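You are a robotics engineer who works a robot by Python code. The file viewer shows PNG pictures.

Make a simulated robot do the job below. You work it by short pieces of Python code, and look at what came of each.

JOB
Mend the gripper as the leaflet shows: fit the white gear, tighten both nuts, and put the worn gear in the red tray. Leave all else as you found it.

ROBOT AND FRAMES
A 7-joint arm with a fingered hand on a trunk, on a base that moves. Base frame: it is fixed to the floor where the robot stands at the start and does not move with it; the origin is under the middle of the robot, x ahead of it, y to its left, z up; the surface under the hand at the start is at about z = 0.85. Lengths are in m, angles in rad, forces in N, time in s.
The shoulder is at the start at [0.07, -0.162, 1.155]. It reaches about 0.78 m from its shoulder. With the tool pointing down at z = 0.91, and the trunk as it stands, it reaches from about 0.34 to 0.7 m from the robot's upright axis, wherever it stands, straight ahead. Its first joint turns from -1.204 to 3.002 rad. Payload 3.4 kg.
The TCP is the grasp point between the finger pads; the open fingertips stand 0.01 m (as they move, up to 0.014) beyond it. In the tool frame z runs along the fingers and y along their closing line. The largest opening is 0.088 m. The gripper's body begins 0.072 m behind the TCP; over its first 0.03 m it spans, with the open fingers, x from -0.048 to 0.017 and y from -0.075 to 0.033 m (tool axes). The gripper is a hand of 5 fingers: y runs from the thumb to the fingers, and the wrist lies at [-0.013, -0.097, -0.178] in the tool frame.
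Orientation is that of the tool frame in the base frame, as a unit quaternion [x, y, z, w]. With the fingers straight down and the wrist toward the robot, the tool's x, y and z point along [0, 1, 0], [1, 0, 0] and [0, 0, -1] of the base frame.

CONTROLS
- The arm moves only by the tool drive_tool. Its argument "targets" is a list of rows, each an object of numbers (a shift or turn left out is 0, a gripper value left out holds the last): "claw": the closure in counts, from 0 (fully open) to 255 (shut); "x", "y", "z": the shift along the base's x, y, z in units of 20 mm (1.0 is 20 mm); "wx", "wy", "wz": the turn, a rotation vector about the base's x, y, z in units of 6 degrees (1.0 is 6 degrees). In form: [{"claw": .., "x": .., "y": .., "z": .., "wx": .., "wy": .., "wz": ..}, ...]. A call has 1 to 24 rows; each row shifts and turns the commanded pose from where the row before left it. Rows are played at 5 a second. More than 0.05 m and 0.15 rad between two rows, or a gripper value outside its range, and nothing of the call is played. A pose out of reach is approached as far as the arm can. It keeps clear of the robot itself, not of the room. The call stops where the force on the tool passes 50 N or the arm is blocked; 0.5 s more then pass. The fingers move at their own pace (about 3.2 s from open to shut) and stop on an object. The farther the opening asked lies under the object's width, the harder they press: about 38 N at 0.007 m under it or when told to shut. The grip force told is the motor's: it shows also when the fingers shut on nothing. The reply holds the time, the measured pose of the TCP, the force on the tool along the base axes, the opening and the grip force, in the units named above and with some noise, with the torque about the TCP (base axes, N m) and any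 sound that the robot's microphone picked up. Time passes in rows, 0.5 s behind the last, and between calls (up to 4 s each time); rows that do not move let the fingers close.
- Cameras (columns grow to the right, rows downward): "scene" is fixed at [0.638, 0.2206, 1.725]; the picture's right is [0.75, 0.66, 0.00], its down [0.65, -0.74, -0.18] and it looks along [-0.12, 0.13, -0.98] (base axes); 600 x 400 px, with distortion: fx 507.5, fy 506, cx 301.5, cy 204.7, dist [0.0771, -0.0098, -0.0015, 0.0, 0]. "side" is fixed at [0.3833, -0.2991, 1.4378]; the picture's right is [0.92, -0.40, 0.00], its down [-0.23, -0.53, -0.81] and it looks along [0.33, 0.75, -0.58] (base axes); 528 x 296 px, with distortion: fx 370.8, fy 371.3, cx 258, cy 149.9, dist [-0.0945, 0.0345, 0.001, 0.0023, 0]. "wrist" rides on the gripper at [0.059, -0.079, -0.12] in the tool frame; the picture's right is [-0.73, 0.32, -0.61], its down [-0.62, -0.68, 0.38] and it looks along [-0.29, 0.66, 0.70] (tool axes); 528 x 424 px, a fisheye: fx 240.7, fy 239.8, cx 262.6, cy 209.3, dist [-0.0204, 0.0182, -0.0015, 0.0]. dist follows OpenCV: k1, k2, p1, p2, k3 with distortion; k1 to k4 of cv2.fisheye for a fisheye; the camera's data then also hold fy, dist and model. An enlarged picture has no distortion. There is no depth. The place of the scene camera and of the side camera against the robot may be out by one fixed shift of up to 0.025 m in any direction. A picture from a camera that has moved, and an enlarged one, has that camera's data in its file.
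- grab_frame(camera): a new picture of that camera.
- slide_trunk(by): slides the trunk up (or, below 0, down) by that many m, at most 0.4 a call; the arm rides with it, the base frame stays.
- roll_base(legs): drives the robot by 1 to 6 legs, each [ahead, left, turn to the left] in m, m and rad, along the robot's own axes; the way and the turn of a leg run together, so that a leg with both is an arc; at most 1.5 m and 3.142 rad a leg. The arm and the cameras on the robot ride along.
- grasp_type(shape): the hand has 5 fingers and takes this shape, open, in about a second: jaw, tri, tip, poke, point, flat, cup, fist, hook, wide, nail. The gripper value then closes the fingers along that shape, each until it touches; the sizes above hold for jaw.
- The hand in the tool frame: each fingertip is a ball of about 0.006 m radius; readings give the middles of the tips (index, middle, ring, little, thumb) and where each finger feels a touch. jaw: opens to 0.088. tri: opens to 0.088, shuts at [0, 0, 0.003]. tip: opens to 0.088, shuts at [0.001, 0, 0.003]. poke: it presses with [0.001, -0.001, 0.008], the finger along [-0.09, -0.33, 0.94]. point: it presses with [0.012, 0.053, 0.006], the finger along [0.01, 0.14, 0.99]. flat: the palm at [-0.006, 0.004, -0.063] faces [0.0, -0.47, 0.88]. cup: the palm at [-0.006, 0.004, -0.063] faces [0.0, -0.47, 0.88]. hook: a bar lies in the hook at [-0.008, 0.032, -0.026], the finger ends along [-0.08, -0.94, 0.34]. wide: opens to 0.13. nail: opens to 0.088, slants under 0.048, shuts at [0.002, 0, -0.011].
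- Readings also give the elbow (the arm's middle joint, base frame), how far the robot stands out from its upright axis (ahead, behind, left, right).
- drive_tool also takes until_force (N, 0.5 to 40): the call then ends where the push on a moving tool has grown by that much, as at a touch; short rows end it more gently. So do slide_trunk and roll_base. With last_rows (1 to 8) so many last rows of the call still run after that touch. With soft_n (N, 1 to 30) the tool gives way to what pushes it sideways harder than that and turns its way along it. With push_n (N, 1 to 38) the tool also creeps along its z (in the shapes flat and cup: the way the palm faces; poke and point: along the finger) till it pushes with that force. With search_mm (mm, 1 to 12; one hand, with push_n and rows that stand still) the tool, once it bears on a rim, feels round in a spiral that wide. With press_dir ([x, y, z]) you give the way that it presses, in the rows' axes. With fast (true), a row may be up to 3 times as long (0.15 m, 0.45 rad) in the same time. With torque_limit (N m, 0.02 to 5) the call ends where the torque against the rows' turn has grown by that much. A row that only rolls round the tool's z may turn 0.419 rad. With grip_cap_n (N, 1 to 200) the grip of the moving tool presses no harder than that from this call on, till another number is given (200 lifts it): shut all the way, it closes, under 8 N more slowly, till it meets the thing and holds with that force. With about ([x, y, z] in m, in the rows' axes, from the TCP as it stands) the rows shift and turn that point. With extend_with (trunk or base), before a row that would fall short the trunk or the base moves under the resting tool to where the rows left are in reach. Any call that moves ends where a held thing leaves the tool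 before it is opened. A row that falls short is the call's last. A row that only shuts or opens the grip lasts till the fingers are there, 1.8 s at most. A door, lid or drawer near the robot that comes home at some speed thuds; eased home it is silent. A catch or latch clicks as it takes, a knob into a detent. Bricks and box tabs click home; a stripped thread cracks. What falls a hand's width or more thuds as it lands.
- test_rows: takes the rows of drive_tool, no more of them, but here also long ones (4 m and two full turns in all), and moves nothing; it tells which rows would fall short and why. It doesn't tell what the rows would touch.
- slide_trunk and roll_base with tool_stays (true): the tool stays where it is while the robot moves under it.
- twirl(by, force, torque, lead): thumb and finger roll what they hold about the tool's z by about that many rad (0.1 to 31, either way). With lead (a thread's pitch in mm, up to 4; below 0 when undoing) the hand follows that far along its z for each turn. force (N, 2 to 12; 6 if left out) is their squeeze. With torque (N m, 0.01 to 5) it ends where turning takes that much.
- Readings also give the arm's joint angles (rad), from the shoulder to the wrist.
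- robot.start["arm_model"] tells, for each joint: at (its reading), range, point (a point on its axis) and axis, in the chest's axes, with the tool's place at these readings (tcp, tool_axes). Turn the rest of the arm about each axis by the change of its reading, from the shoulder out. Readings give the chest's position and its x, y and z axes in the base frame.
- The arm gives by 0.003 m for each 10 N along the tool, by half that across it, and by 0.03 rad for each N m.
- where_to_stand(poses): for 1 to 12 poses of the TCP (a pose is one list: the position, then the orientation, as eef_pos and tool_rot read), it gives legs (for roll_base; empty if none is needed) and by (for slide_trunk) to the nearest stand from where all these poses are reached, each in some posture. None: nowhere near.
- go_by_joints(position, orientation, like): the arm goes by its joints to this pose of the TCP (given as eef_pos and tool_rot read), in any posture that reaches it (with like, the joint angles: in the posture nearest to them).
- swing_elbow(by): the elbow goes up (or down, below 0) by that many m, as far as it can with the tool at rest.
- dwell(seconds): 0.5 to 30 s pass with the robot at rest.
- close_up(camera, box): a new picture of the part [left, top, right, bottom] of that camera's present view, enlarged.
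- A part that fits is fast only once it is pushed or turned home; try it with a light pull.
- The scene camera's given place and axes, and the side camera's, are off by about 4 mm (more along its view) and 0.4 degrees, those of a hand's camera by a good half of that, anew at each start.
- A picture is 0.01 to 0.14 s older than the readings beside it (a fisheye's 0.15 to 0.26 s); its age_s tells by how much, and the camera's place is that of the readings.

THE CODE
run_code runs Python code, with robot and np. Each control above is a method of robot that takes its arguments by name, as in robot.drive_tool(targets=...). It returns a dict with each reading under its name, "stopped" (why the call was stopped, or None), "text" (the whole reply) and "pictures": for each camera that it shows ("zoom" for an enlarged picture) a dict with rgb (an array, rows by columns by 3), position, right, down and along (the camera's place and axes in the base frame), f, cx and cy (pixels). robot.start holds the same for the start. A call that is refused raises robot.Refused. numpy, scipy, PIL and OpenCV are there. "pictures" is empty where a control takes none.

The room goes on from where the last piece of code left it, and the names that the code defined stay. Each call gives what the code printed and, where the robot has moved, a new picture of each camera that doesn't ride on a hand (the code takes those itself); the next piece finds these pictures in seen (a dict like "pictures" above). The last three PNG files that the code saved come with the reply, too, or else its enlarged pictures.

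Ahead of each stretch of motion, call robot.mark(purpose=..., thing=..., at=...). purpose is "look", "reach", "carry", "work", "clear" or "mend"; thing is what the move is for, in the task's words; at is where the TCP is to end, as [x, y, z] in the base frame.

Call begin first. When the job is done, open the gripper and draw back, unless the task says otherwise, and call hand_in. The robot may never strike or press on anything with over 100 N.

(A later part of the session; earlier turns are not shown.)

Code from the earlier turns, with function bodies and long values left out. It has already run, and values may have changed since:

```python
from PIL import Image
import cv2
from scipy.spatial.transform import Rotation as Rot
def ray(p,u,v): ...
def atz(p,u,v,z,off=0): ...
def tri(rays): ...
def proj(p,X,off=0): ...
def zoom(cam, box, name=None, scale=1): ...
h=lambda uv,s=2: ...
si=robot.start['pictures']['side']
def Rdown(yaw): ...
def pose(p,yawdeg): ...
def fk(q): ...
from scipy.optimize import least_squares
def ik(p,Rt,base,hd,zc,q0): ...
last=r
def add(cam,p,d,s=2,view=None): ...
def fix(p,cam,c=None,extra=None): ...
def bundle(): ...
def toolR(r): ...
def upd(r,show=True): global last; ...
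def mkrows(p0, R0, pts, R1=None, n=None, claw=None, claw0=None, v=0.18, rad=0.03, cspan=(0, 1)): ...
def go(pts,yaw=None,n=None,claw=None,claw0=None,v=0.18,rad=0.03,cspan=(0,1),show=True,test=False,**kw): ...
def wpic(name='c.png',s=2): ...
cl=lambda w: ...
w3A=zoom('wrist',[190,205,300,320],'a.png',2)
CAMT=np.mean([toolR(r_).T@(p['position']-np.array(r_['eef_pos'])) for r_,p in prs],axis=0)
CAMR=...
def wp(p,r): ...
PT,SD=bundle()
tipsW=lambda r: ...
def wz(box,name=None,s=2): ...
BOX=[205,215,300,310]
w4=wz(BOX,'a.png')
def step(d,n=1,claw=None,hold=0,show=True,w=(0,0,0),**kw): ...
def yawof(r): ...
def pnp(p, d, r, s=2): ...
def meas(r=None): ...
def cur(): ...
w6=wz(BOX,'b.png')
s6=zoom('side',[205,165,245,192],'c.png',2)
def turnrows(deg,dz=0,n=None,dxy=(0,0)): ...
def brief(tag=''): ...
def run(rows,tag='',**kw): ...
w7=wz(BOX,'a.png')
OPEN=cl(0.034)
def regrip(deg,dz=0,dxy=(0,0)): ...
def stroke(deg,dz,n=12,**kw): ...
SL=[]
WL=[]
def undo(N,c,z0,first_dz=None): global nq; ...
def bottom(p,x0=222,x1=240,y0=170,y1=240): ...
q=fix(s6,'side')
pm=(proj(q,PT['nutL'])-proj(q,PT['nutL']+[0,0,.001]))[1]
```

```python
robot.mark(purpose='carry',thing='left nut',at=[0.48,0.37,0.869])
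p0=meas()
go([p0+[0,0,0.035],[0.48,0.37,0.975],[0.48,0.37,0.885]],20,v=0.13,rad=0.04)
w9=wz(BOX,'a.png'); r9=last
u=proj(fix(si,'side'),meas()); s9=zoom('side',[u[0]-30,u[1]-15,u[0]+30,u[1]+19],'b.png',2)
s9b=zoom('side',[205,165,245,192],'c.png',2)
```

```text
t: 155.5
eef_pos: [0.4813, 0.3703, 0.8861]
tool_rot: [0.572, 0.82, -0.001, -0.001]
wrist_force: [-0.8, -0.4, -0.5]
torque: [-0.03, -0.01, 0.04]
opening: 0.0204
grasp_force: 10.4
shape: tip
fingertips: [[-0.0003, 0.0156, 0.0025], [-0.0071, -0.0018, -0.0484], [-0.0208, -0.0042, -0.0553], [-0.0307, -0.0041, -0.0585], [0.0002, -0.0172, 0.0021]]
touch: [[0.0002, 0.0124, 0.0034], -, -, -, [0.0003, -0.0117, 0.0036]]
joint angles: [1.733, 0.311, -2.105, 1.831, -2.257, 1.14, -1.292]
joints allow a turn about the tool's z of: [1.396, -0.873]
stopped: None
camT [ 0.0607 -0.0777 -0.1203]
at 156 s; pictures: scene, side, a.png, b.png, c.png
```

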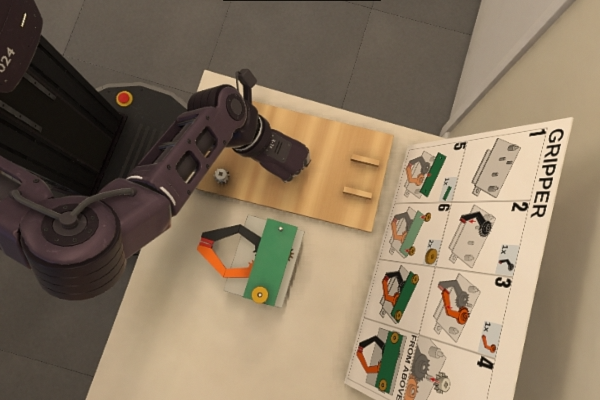

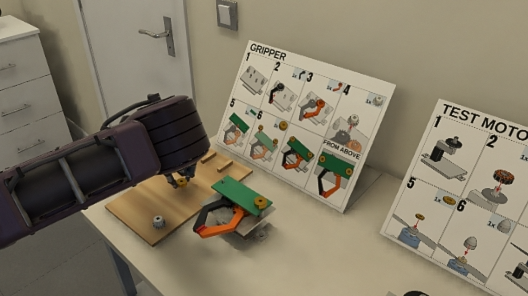

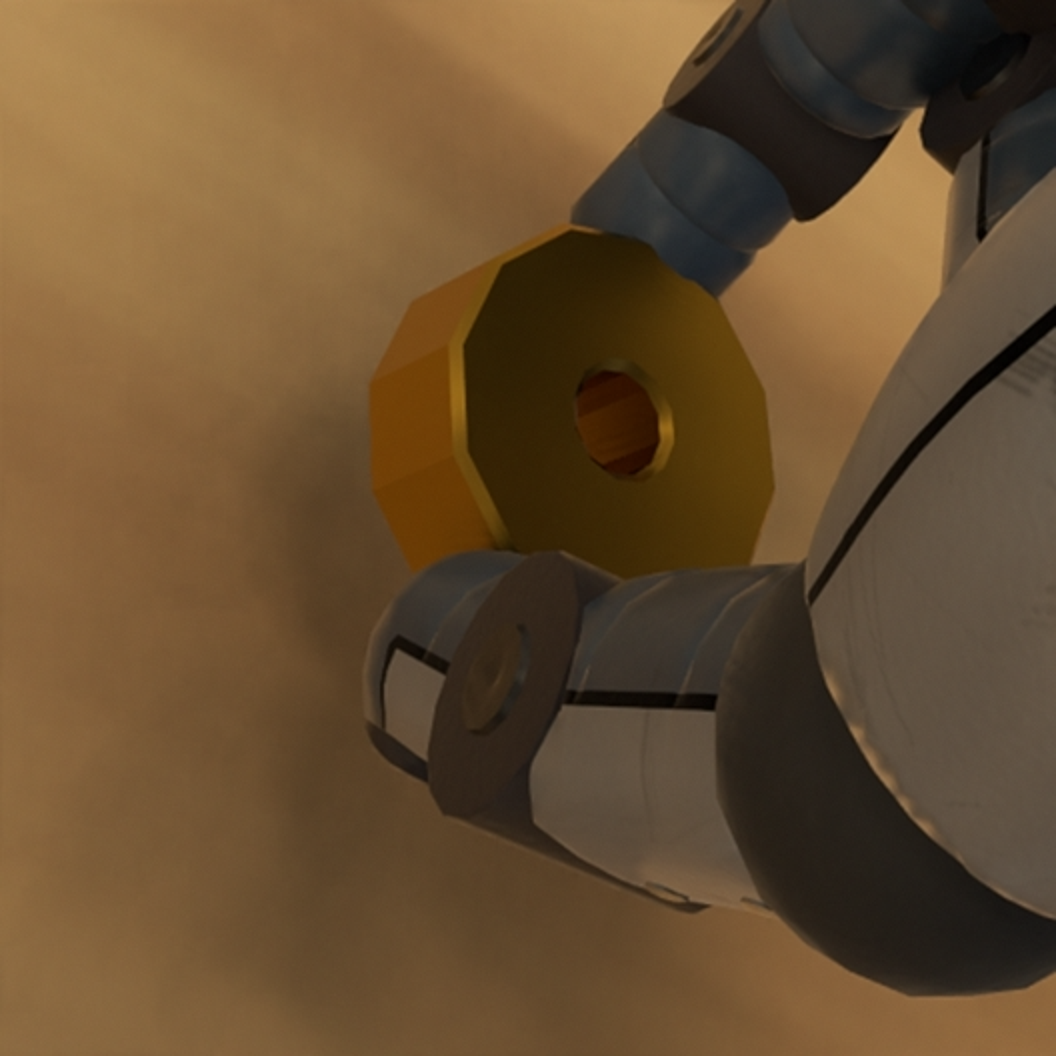

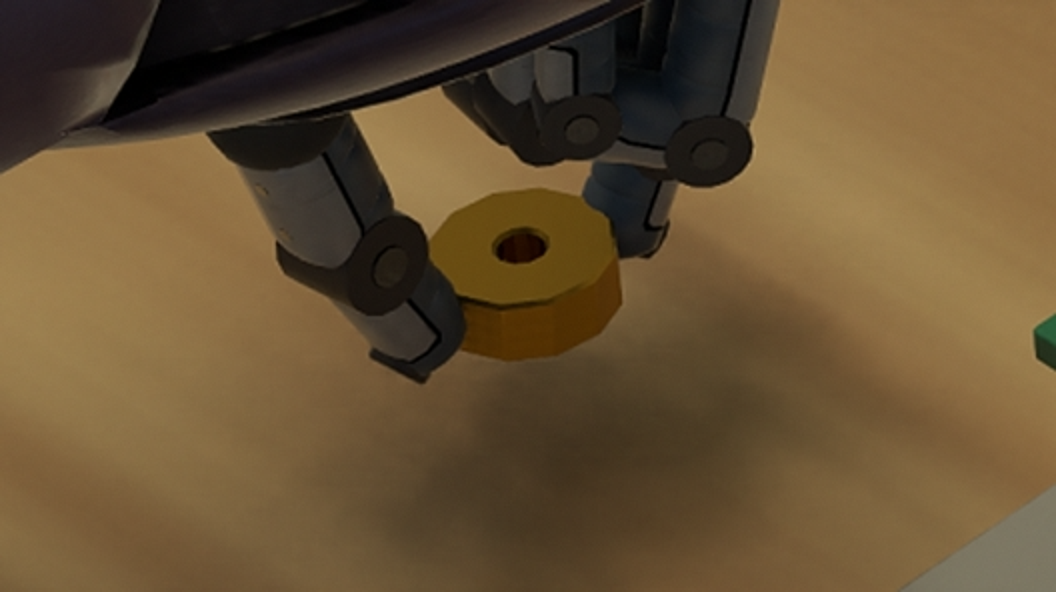

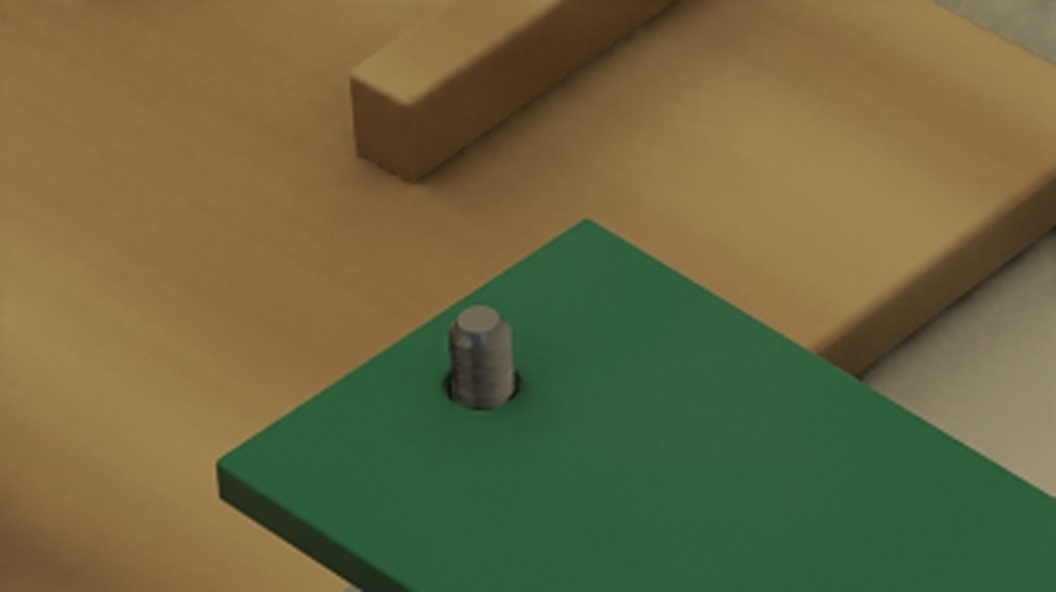

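```python
run([dict(z=-0.005/.02)]*2+[dict(z=-0.003/.02)]+[dict(z=-0.0015/.02)]*7,until_force=2.0)
print(last['text'])
w10=wz(BOX,'a.png'); r10=last
s10=zoom('side',[u[0]-30,u[1]-10,u[0]+30,u[1]+24],'b.png',2)
```

```text
t 157.2 [0.4798 0.3695 0.8717] yaw 20.2 F [0.2, -0.1, 0.4] T [-0.01, 0.01, -0.02] op 0.0205 9.9 [[-0.0005, 0.013, 0.0031], [-0.0002, -0.0116, 0.0031]] stopped in row 6: the force on the tool changed by as much as was asked; the commanded pose now lies on the row's line, as far along as the tool got {}
t: 157.2
eef_pos: [0.479, 0.3706, 0.8718]
tool_rot: [0.572, 0.82, -0.001, -0.001]
wrist_force: [0.2, -0.1, 0.4]
torque: [-0.01, 0.01, -0.02]
opening: 0.0205
grasp_force: 9.9
shape: tip
fingertips: [[-0.0003, 0.0156, 0.0025], [-0.0071, -0.0018, -0.0484], [-0.0208, -0.0042, -0.0553], [-0.0307, -0.0041, -0.0585], [0.0005, -0.0164, 0.0039]]
touch: [[-0.0005, 0.013, 0.0031], -, -, -, [-0.0002, -0.0116, 0.0031]]
joint angles: [1.7, 0.305, -2.115, 1.815, -2.292, 1.133, -1.276]
elbow: [0.4328, 0.1012, 1.1804]
joints allow a turn about the tool's z of: [1.396, -0.873]
trunk travel left (down, up): [-0.641, 0.299]
robot x, y, heading: [-0.0009, 0.1692, 0.395]
stands out: [0.558, 0.261, 0.261, 0.298]
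chest position: [0.0026, 0.1698, 1.1537]
chest axes: [[0.9219, 0.3874, -0.001], [-0.3874, 0.9219, 0.001], [0.0013, -0.0005, 1.0]]
stopped in row 6: the force on the tool changed by as much as was asked; the commanded pose now lies on the row's line, as far along as the tool got
at 157 s; pictures: scene, side, a.png, b.png
```

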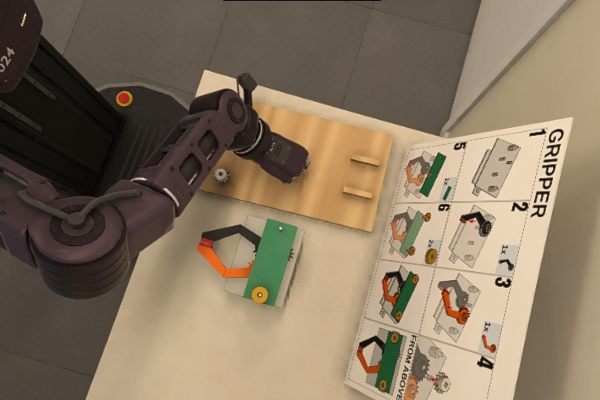

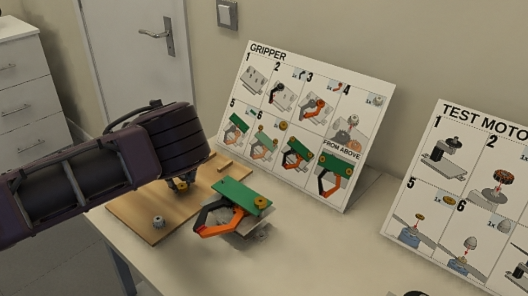

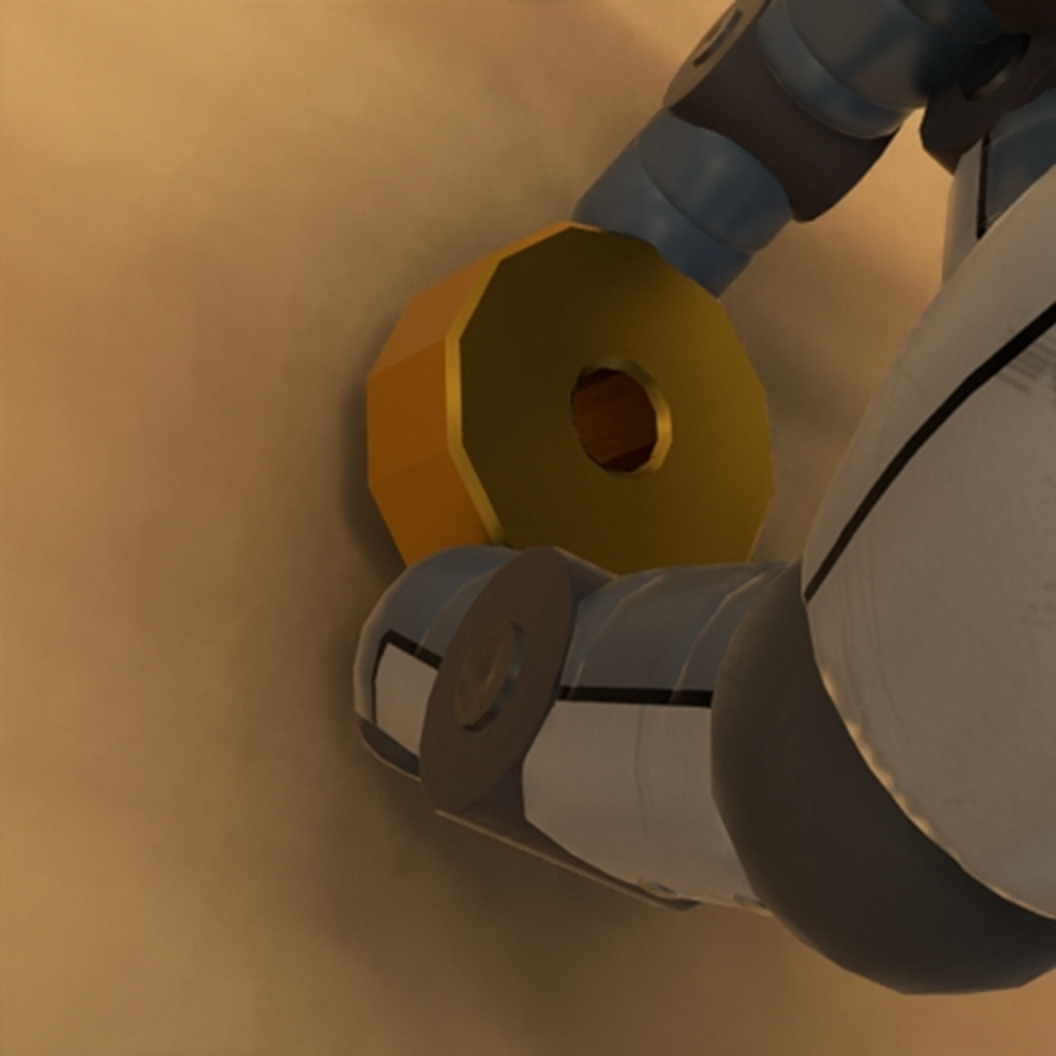

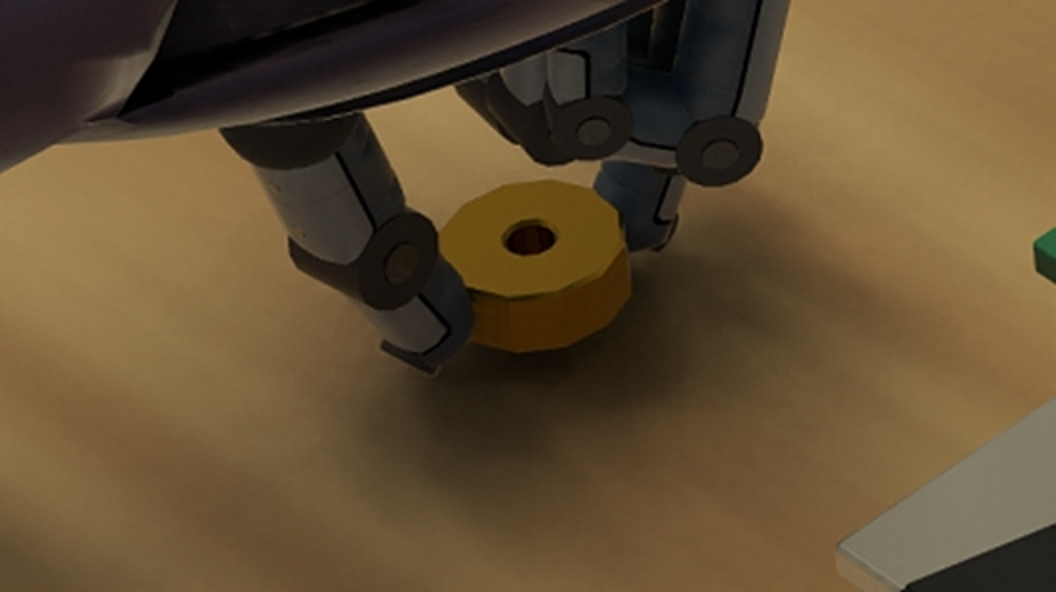

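```python
run([dict(z=-0.001/.02)]*2+[dict(x=0.)]*3)
print(last['text'])
```

```text
t 158.2 [0.4786 0.3699 0.8703] yaw 20.2 F [1.13, 0.06, 3.15] T [0.02, -0.06, -0.01] op 0.0206 10.0 [[0.0003, 0.0122, 0.003], [-0.0002, -0.0119, 0.0023]] None {}
t: 158.2
eef_pos: [0.4787, 0.3717, 0.8707]
tool_rot: [0.572, 0.82, 0.0, -0.001]
wrist_force: [0.5, -0.8, 2.8]
mean force: [1.13, 0.06, 3.15]
torque: [0.02, -0.06, -0.01]
opening: 0.0206
grasp_force: 10.0
shape: tip
fingertips: [[-0.0003, 0.0156, 0.0025], [-0.0071, -0.0018, -0.0484], [-0.0208, -0.0042, -0.0553], [-0.0307, -0.0041, -0.0585], [0.0004, -0.0166, 0.0019]]
touch: [[0.0003, 0.0122, 0.003], -, -, -, [-0.0002, -0.0119, 0.0023]]
joint angles: [1.698, 0.304, -2.115, 1.815, -2.295, 1.134, -1.272]
elbow: [0.4346, 0.1008, 1.1795]
joints allow a turn about the tool's z of: [1.396, -0.873]
trunk travel left (down, up): [-0.641, 0.299]
robot x, y, heading: [-0.0009, 0.1692, 0.395]
stands out: [0.558, 0.261, 0.261, 0.298]
chest position: [0.0025, 0.1696, 1.1537]
chest axes: [[0.9219, 0.3873, -0.0009], [-0.3873, 0.9219, 0.0011], [0.0012, -0.0007, 1.0]]
at 158 s; pictures: scene, side
```

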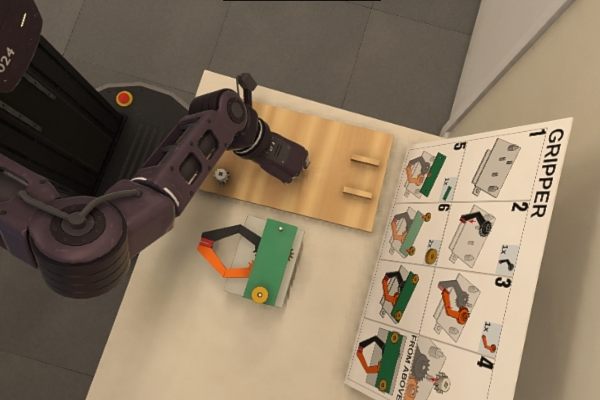

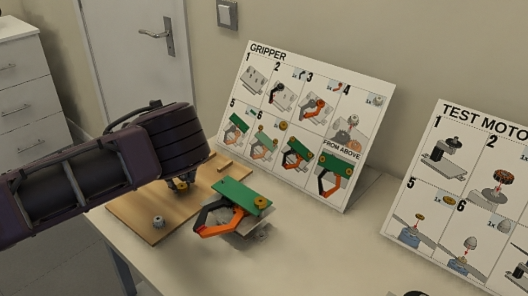

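```python
robot.mark(purpose='clear',thing='left nut',at=[0.48,0.37,0.93])
run([dict(claw=cl(0.038),z=0.0007/.02),dict(x=0.)])
w11=wz(BOX,'b.png'); r11=last
p0=meas()
robot.mark(purpose='reach',thing='right nut',at=[0.5964,0.174,0.9485])
go([[p0[0],p0[1],1.0],[0.5964,0.174,1.0],[0.5964,0.174,0.966]],-51,rad=0.05)
print(meas())
w12=wz(BOX,'a.png'); r12=last
print(proj(fix(w12,'wrist'),PT['nutR'])*2+.5)
```

```text
t 159.7 [0.4785 0.3701 0.8687] yaw 20.2 F [-0.3, -0.9, 0.1] T [0.02, 0.0, -0.01] op 0.0386 0.1 [] None {}
t: 163.3
eef_pos: [0.5986, 0.1749, 0.9666]
tool_rot: [0.943, 0.334, -0.001, -0.001]
wrist_force: [-0.2, 0.6, -0.1]
torque: [0.02, -0.01, -0.03]
opening: 0.0386
grasp_force: 0.2
shape: tip
fingertips: [[-0.0003, 0.0254, 0.0031], [-0.008, -0.0032, -0.0406], [-0.0206, -0.0062, -0.046], [-0.0308, -0.0073, -0.0518], [-0.0001, -0.0262, 0.0035]]
joint angles: [2.087, 0.429, -2.466, 1.578, -1.587, 1.356, -0.862]
joints allow a turn about the tool's z of: [0.175, -1.571]
stopped: None
camT [ 0.0598 -0.0798 -0.1221]
[0.5978 0.1757 0.9669]
[472.0639 504.82  ]
at 163 s; pictures: scene, side, b.png, a.png
```

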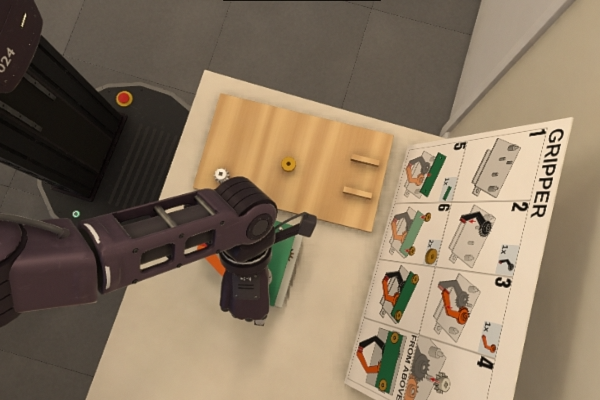

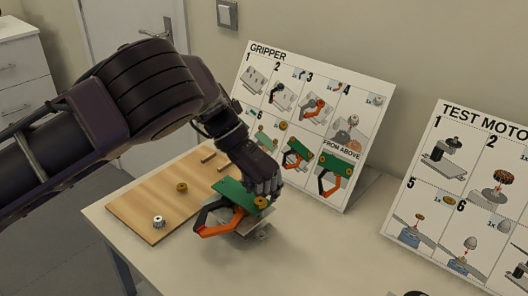

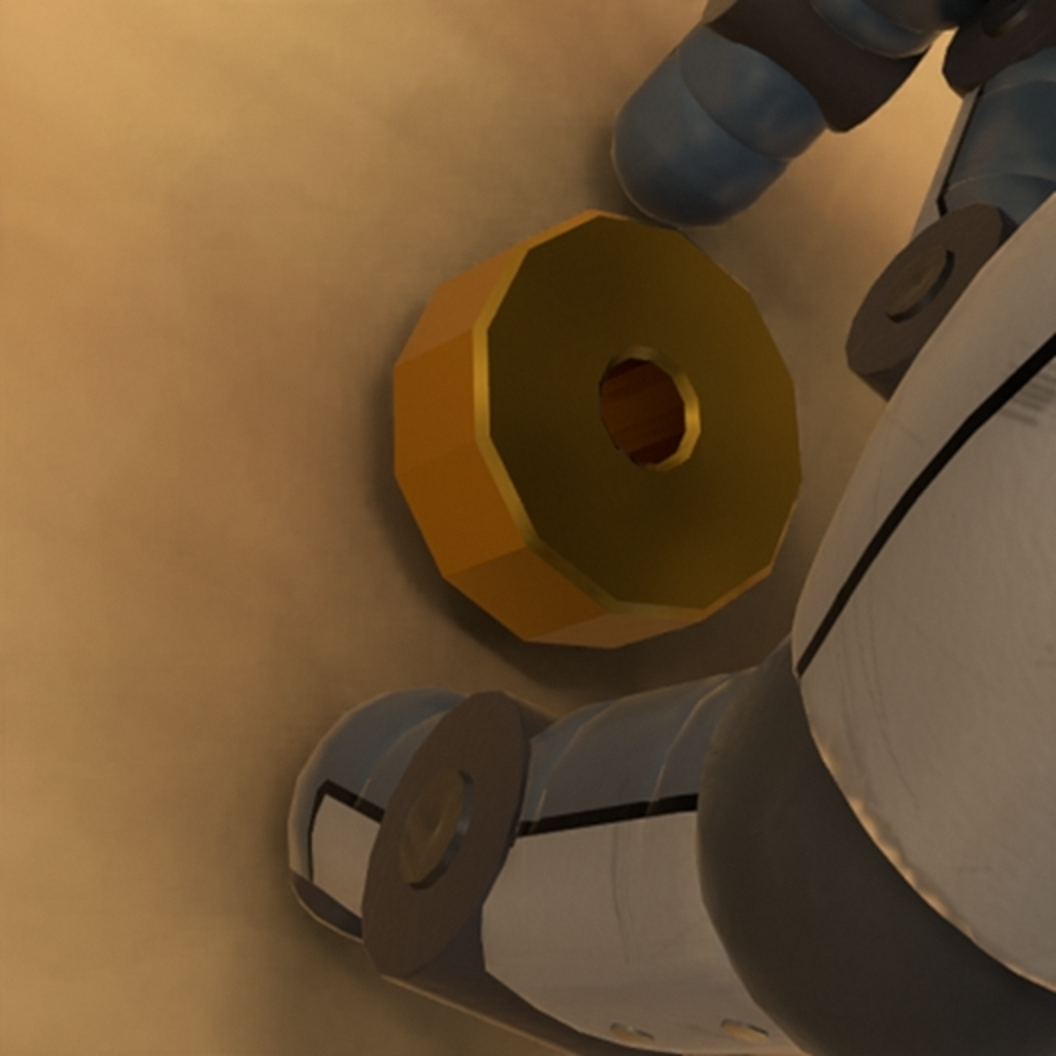

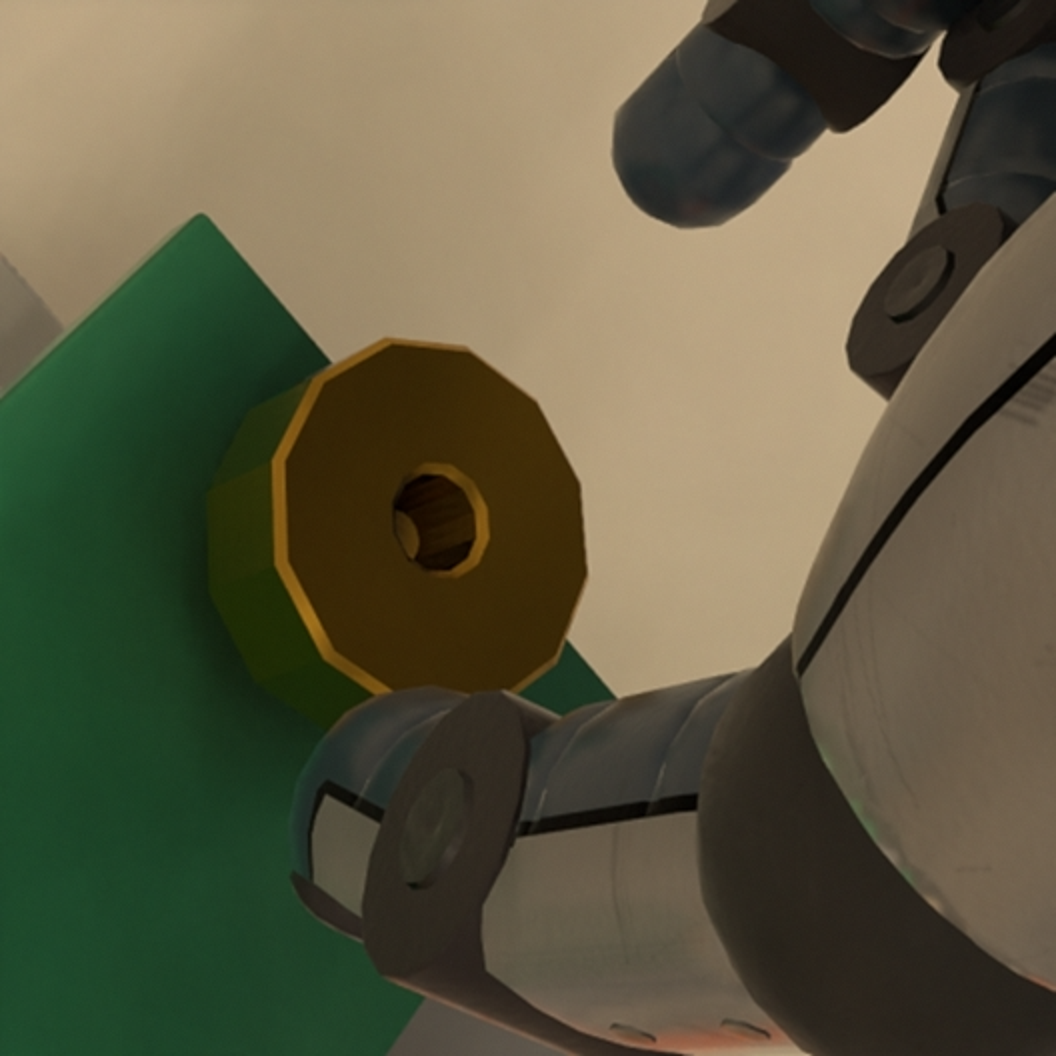

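```python
from scipy.ndimage import map_coordinates, gaussian_filter
def tcam(p):
    q=dict(p); q['position']=CAMT.copy(); q['right'],q['down'],q['along']=CAMR.T
    return fix(q,'wrist')
def projN(p,X):
    c=(np.asarray(X)-p['position'])@np.column_stack([p['right'],p['down'],p['along']])
    return np.stack([p['cx']+p['f']*c[...,0]/c[...,2],p['cy']+p['f']*c[...,1]/c[...,2]],-1)
def edgefit(views,model,x0,prior=None,radii=(8,5,3,2),thr=2.0,draw=None):
    # model(x,cam)-> (points Nx3, tangents Nx3); same count for a given cam
    x=np.array(x0,float)
    ims=[gaussian_filter(np.sqrt(p['rgb'].astype(float))*16,(.7,.7,0)) for p in views]
    for rad in radii:
        T=[]
        for p,im in zip(views,ims):
            X,D=model(x,p); U=projN(p,X); t=projN(p,X+D*1e-4)-U; t/=np.linalg.norm(t,axis=1)[:,None]+1e-12; N=np.column_stack([-t[:,1],t[:,0]])
            s=np.arange(-rad-.5,rad+.51,.25); S=U[:,None]+s[None,:,None]*N[:,None]
            V=np.stack([sum(map_coordinates(im[...,c],[S[...,1]+k*t[:,None,1],S[...,0]+k*t[:,None,0]],order=1,mode='nearest') for k in(-1,0,1))/3 for c in range(3)],-1)
            G=np.linalg.norm(V[:,4:]-V[:,:-4],axis=2); sc_=s[2:-2]
            k=np.argmax(G*np.exp(-.5*(sc_/(rad*1.2))**2),1); g=G[np.arange(len(k)),k]
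            ok=(g>thr)&(k>0)&(k<len(sc_)-1)&(U[:,0]>3)&(U[:,1]>3)&(U[:,0]<im.shape[1]-4)&(U[:,1]<im.shape[0]-4)
            T.append((U+sc_[k][:,None]*N,N,ok))
        def f(x):
            o=[(((projN(p,model(x,p)[0])-E)*N).sum(1))[ok] for p,(E,N,ok) in zip(views,T)]
            return np.concatenate(o+([prior(x)] if prior else []))
        s_=least_squares(f,x,loss='cauchy',f_scale=max(.5,rad/4),x_scale='jac'); x=s_.x
    if draw:
        out=[]
        for p in views:
            im=cv2.resize(p['rgb'],None,fx=2,fy=2,interpolation=cv2.INTER_CUBIC)
            for u in projN(p,model(x,p)[0])*2+.5:
                if abs(u).max()<5000: cv2.circle(im,(int(round(u[0])),int(round(u[1]))),1,(255,0,255),-1)
            out.append(im)
        H=max(o.shape[0] for o in out)
        Image.fromarray(np.hstack([np.pad(o,((0,H-o.shape[0]),(0,0),(0,0))) for o in out])).save(draw)
    return x,float(np.mean(abs(s_.fun)<.8))
def seg(a,b,n,m=.12):
    a,b=np.array(a,float),np.array(b,float); t=np.linspace(m,1-m,n)[:,None]
    return a+t*(b-a),np.tile((b-a)/np.linalg.norm(b-a),(n,1))
def nutedges(az):
    # nut's own frame, z up, top at 0, corner 0 at angle 0; az: where the camera stands
    V=lambda k,r,z:[r*np.cos(k*np.pi/6),r*np.sin(k*np.pi/6),z]; E=[]
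    for k in range(12):
        c=np.cos((k+.5)*np.pi/6-az)
        E.append(seg(V(k,.0124,0),V(k+1,.0124,0),6))
        if c>.3: E.append(seg(V(k,.013,-.0095),V(k+1,.013,-.0095),6))
        E.append(seg(V(k,.0039,0),V(k+1,.0039,0),2,.3))
    return np.vstack([e[0] for e in E]),np.vstack([e[1] for e in E])
FL=np.diag([1.,-1,-1])
def nutfit(p,uv,zt=None,tilt=False,draw=None):
    # pose of the nut's top middle in the tool frame
    q=tcam(p); o,d=ray(q,*h(uv)); zt=-0.003 if zt is None else zt; c=o+d*(zt-o[2])/d[2]; best=None
    for a0 in np.radians([0,7.5,15,22.5]):
        v=FL@(o-c); X,D=nutedges(np.arctan2(v[1],v[0])-a0)
        def model(x,cam,X=X,D=D):
            Rm=(Rot.from_rotvec([x[4],x[5],0]).as_matrix() if tilt else np.eye(3))@FL@Rot.from_rotvec([0,0,x[3]]).as_matrix()
            return x[:3]+X@Rm.T,D@Rm.T
        x,s=edgefit([q],model,np.r_[c,a0,[0,0] if tilt else []])
        if best is None or s>best[1]: best=(x,s,model)
    if draw: edgefit([q],best[2],best[0],radii=(2,),draw=draw)
    return best[0][:3],np.degrees(best[0][3:]),best[1]
print(nutfit(w6,(605,411))); print(nutfit(w7,(607,408),draw='b.png')); print(nutfit(w11,(649,407),-.005)); print(nutfit(w9,(623,419),tilt=True))
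print(nutfit(w4,(593,430))); print(nutfit(w3A,(475,514),.025))
n12=nutfit(w12,(440,520),.016,draw='a.png'); print(n12, meas()+toolR(last)@n12[0])
```

```text
(array([-0.0007, -0.    , -0.0034]), array([14.4427]), 0.8921568627450981)
(array([-0.0007,  0.0001, -0.0038]), array([13.3298]), 0.8571428571428571)
(array([-0.0021,  0.0005, -0.0062]), array([12.6308]), 0.976)
(array([-0.0021,  0.0004, -0.0037]), array([13.7181,  1.0815,  0.2586]), 0.8725490196078431)
(array([-0.0013, -0.0005, -0.0017]), array([-0.218]), 0.907563025210084)
(array([-0.0014, -0.0015,  0.0238]), array([29.8143]), 0.9224137931034483)
(array([-0.0027, -0.0014,  0.0168]), array([15.4227]), 0.9304347826086956) [0.5948 0.1751 0.95  ]
at 163 s; pictures: b.png, a.png
```

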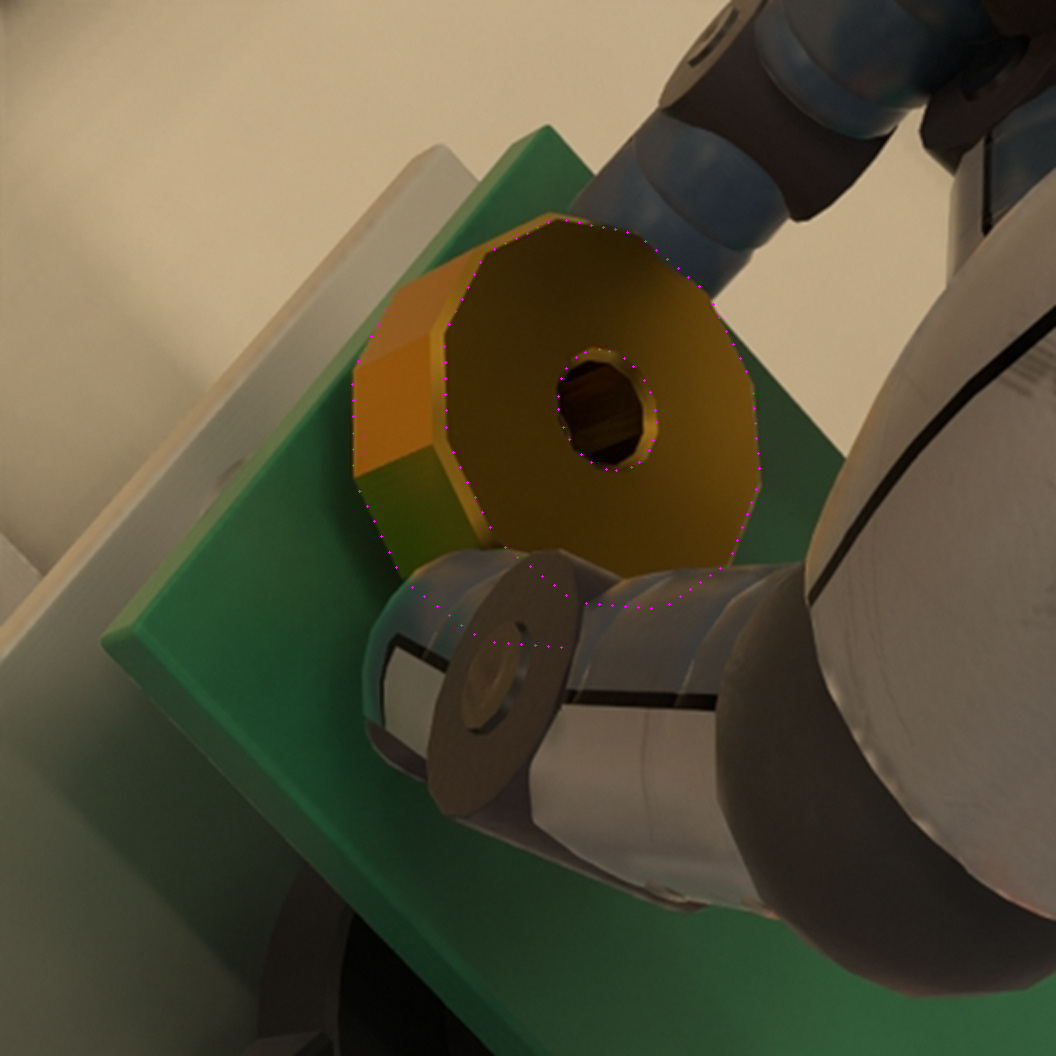

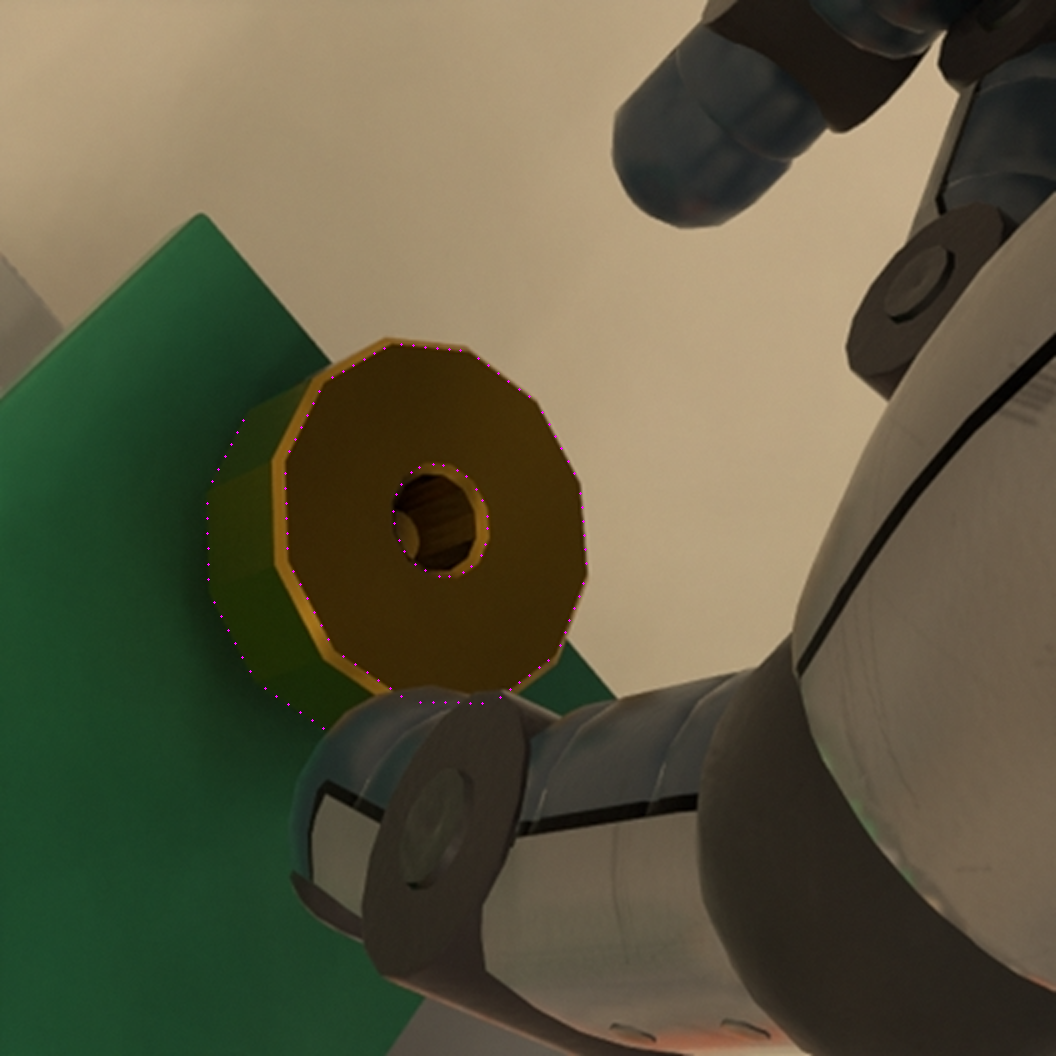

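```python
for nm in ('nutR','nutL'):
  for zc in (1.155,1.25,1.33,1.40,1.45):
    q0,e,_=ik(PT[nm],Rdown(np.radians(-30)),(0,.169),.397,zc,np.array(last['joint angles']))
    res=[]
    for sg in (-1,1):
        q=q0.copy();yw=-30
        while abs(yw)<200:
            q2,e,_=ik(PT[nm],Rdown(np.radians(yw+sg*5)),(0,.169),.397,zc,q)
            if e>0.008: break
            q=q2;yw+=sg*5
        res.append((yw,np.round(q,2)))
    print(nm,zc,res)
```

```text
nutR 1.155 [(-70, array([ 2.03,  0.3 , -2.57,  1.39, -1.34,  1.39, -0.71])), (50, array([ 1.6 ,  1.05, -1.69,  1.7 , -1.71,  0.84, -2.91]))]
nutR 1.25 [(-85, array([ 1.75,  0.23, -2.55,  1.11, -1.28,  1.4 , -0.56])), (50, array([ 1.43,  1.  , -1.8 ,  1.62, -1.84,  0.6 , -2.87]))]
nutR 1.33 [(-95, array([ 1.47,  0.14, -2.56,  0.72, -1.19,  1.41, -0.57])), (50, array([ 1.36,  0.89, -1.97,  1.45, -1.89,  0.36, -2.8 ]))]
nutR 1.4 [(-85, array([ 1.19,  0.11, -2.18,  0.45, -1.65,  1.4 , -0.74])), (90, array([ 1.32,  0.49, -2.57,  0.72, -2.86, -0.76, -1.97]))]
nutR 1.45 [(-70, array([ 1.03,  0.07, -1.96,  0.29, -1.99,  1.23, -0.95])), (85, array([ 1.07,  0.36, -2.5 ,  0.3 , -2.82, -0.87, -1.92]))]
nutL 1.155 [(-65, array([ 2.04,  0.04, -2.56,  1.34, -1.18,  1.38, -0.67])), (65, array([ 1.61,  0.85, -1.72,  1.72, -1.66,  0.81, -2.97]))]
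nutL 1.25 [(-75, array([ 1.76,  0.01, -2.53,  1.13, -1.24,  1.4 , -0.52])), (65, array([ 1.48,  0.79, -1.86,  1.63, -1.79,  0.58, -2.93]))]
nutL 1.33 [(-80, array([ 1.49, -0.03, -2.49,  0.83, -1.3 ,  1.41, -0.52])), (65, array([ 1.41,  0.68, -2.06,  1.47, -1.83,  0.34, -2.88]))]
nutL 1.4 [(-75, array([ 1.2 , -0.07, -2.26,  0.49, -1.63,  1.41, -0.69])), (90, array([ 1.41,  0.37, -2.57,  0.98, -2.84, -0.47, -1.9 ]))]
nutL 1.45 [(-60, array([ 1.03, -0.09, -2.03,  0.35, -2.02,  1.27, -0.89])), (95, array([ 1.18,  0.24, -2.57,  0.55, -2.83, -0.7 , -1.94]))]
at 163 s; pictures: none, as the robot has not moved
```

```python
robot.mark(purpose='reach',thing='right nut',at=[0.5955,0.1748,0.9475])
upd(robot.slide_trunk(by=0.11,tool_stays=True))
print(robot.test_rows(targets=[dict(wz=-5/6.)]*7+[dict(wz=10/6.)]*12+[dict(wz=5/6.)]*4)['text'])
print(robot.test_rows(targets=[dict(wz=-5/6.)]*5+[dict(wz=10/6.)]*12+[dict(wz=3/6.)]*4)['text'])
w13=wz(BOX); n13=nutfit(w13,(440,520),.016,draw='a.png'); print(n13)
```

```text
t: 165.6
eef_pos: [0.5983, 0.175, 0.9665]
tool_rot: [0.942, 0.335, -0.001, -0.002]
wrist_force: [0.3, 0.4, 0.7]
torque: [-0.02, 0.02, -0.01]
opening: 0.0386
grasp_force: 0.0
shape: tip
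fingertips: [[-0.0003, 0.0254, 0.0031], [-0.008, -0.0032, -0.0406], [-0.0206, -0.0062, -0.046], [-0.0308, -0.0073, -0.0518], [-0.0001, -0.0262, 0.0035]]
joint angles: [1.847, 0.375, -2.517, 1.496, -1.714, 1.218, -0.719]
stopped: None
camT [ 0.0598 -0.08   -0.1219]
every row is in reach
fingertips at the last pose, as now bent (base frame): [[0.612, 0.194, 0.964], [0.602, 0.167, 1.007], [0.611, 0.157, 1.013], [0.618, 0.15, 1.019], [0.582, 0.153, 0.964]]
every row is in reach
fingertips at the last pose, as now bent (base frame): [[0.612, 0.195, 0.964], [0.602, 0.167, 1.007], [0.612, 0.157, 1.013], [0.619, 0.151, 1.019], [0.583, 0.153, 0.964]]
(array([-0.0033, -0.0001,  0.0174]), array([15.5698]), 0.6363636363636364)
at 166 s; pictures: scene, side, a.png
```

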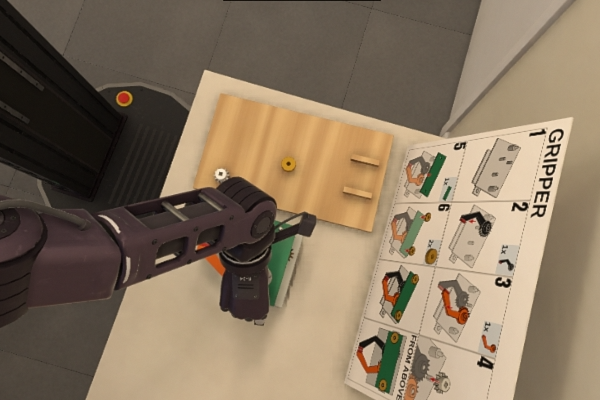

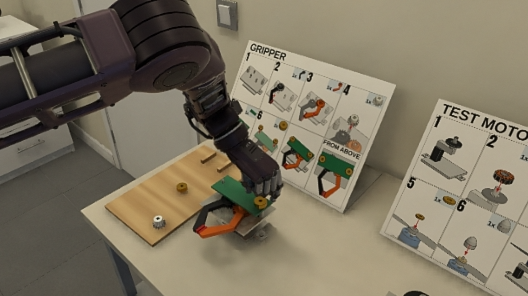

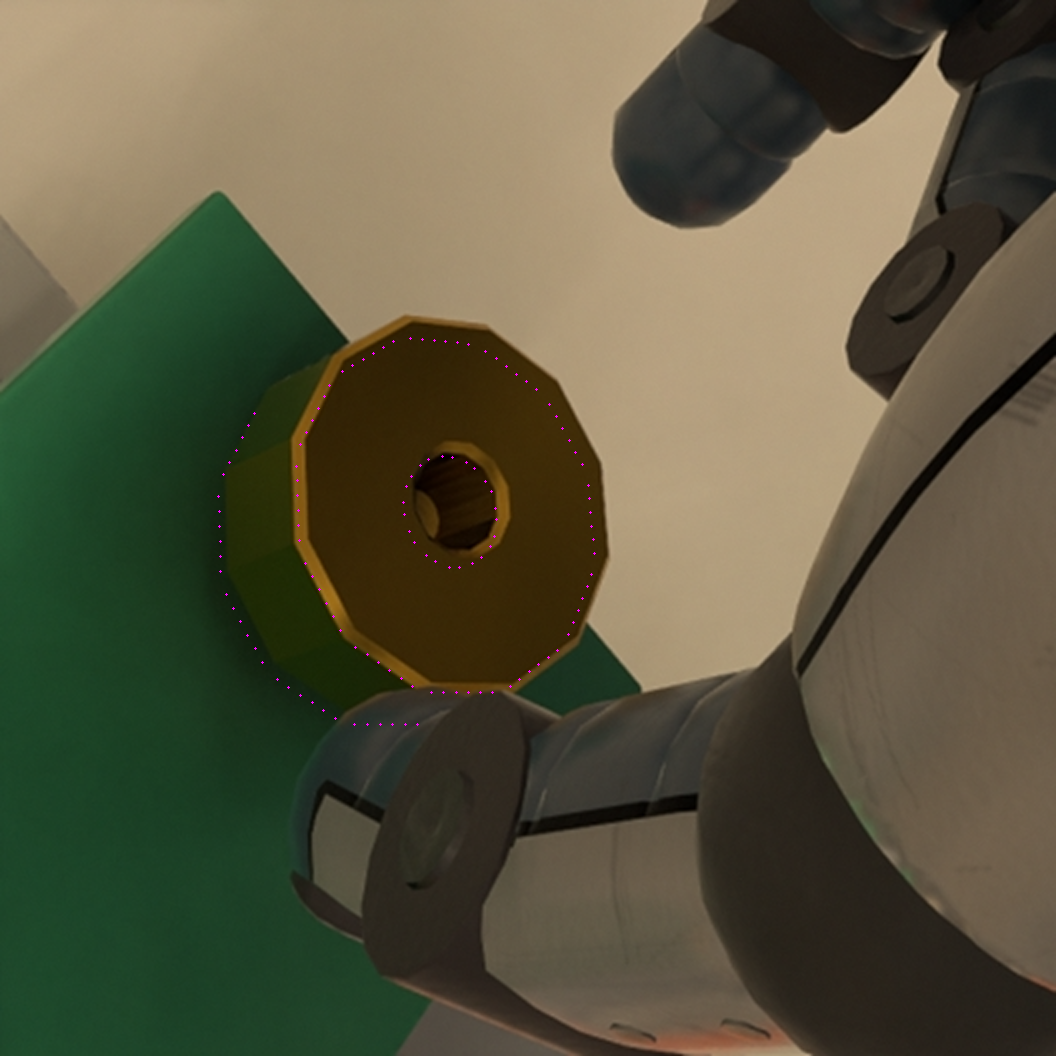

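```python
def nutfit(p,uv,zt=-0.003,tilt=False,draw=None,rng=24):
    q=tcam(p); o,d=ray(q,*h(uv)); c=o+d*(zt-o[2])/d[2]; best=None
    im=gaussian_filter(np.sqrt(p['rgb'].astype(float))*16,(1.2,1.2,0)); gy,gx=np.gradient(im,axis=(0,1))
    cand=[]
    for a0 in np.radians(np.arange(0,30,5)):
        v=FL@(o-c); X,D=nutedges(np.arctan2(v[1],v[0])-a0)
        def model(x,cam,X=X,D=D):
            Rm=(Rot.from_rotvec([x[4],x[5],0]).as_matrix() if len(x)>4 else np.eye(3))@FL@Rot.from_rotvec([0,0,x[3]]).as_matrix()
            return x[:3]+X@Rm.T,D@Rm.T
        Xw,Dw=model(np.r_[c,a0],q); U=projN(q,Xw); t=projN(q,Xw+Dw*1e-4)-U; t/=np.linalg.norm(t,axis=1)[:,None]
        g=np.arange(-rng,rng+1,2); sh=np.stack(np.meshgrid(g,g),-1).reshape(-1,2)
        S=np.clip(np.round(U[None]+sh[:,None]).astype(int),0,527)
        G=np.linalg.norm(gx[S[...,1],S[...,0]]*-t[None,:,1,None]+gy[S[...,1],S[...,0]]*t[None,:,0,None],axis=2)
        sc_=np.minimum(G,8).mean(1); k=np.argmax(sc_); cand.append((sc_[k],a0,sh[k],model))
    for _,a0,s_,model in sorted(cand,key=lambda c:-c[0])[:2]:
        o,d=ray(q,*(np.array(h(uv))+s_)); c=o+d*(zt-o[2])/d[2]
        x,s=edgefit([q],model,np.r_[c,a0,[0,0] if tilt else []],radii=(5,3,2))
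        if best is None or s>best[1]: best=(x,s,model)
    if draw: edgefit([q],best[2],best[0],radii=(2,),draw=draw)
    return best[0][:3],np.degrees(best[0][3:]),round(best[1],2)
n13=nutfit(w13,(440,520),.016); print(n13)
REF=np.array([-0.0007,0,-0.003])
assert n13[2]>.8
d=toolR(last)@(n13[0]-REF)
go([meas()+d],-81,n=6,claw=OPEN)
w14=wz(BOX); n14=nutfit(w14,(605,411),draw='a.png'); print(n14)
SBOX=[242,186,282,213]
sR0=zoom('side',SBOX,'b.png',2)
```

```text
(array([-0.0023, -0.0007,  0.0142]), array([15.3444]), 0.98)
t: 167.1
eef_pos: [0.5963, 0.1737, 0.9497]
tool_rot: [0.997, 0.077, -0.003, 0.002]
wrist_force: [-0.2, 0.1, 0.5]
torque: [0.01, -0.01, 0.01]
opening: 0.0321
grasp_force: 0.1
shape: tip
fingertips: [[0.0016, 0.0226, 0.0043], [-0.0079, -0.0029, -0.0402], [-0.0206, -0.0062, -0.046], [-0.0308, -0.0073, -0.0518], [0.0005, -0.0245, 0.003]]
joint angles: [1.691, 0.278, -2.45, 1.14, -1.421, 1.426, -0.55]
joints allow a turn about the tool's z of: [0.0, -2.094]
stopped: None
camT [ 0.0601 -0.0803 -0.1213]
(array([-0.0017,  0.0005, -0.0005]), array([14.9331]), 0.93)
at 167 s; pictures: scene, side, a.png, b.png
```

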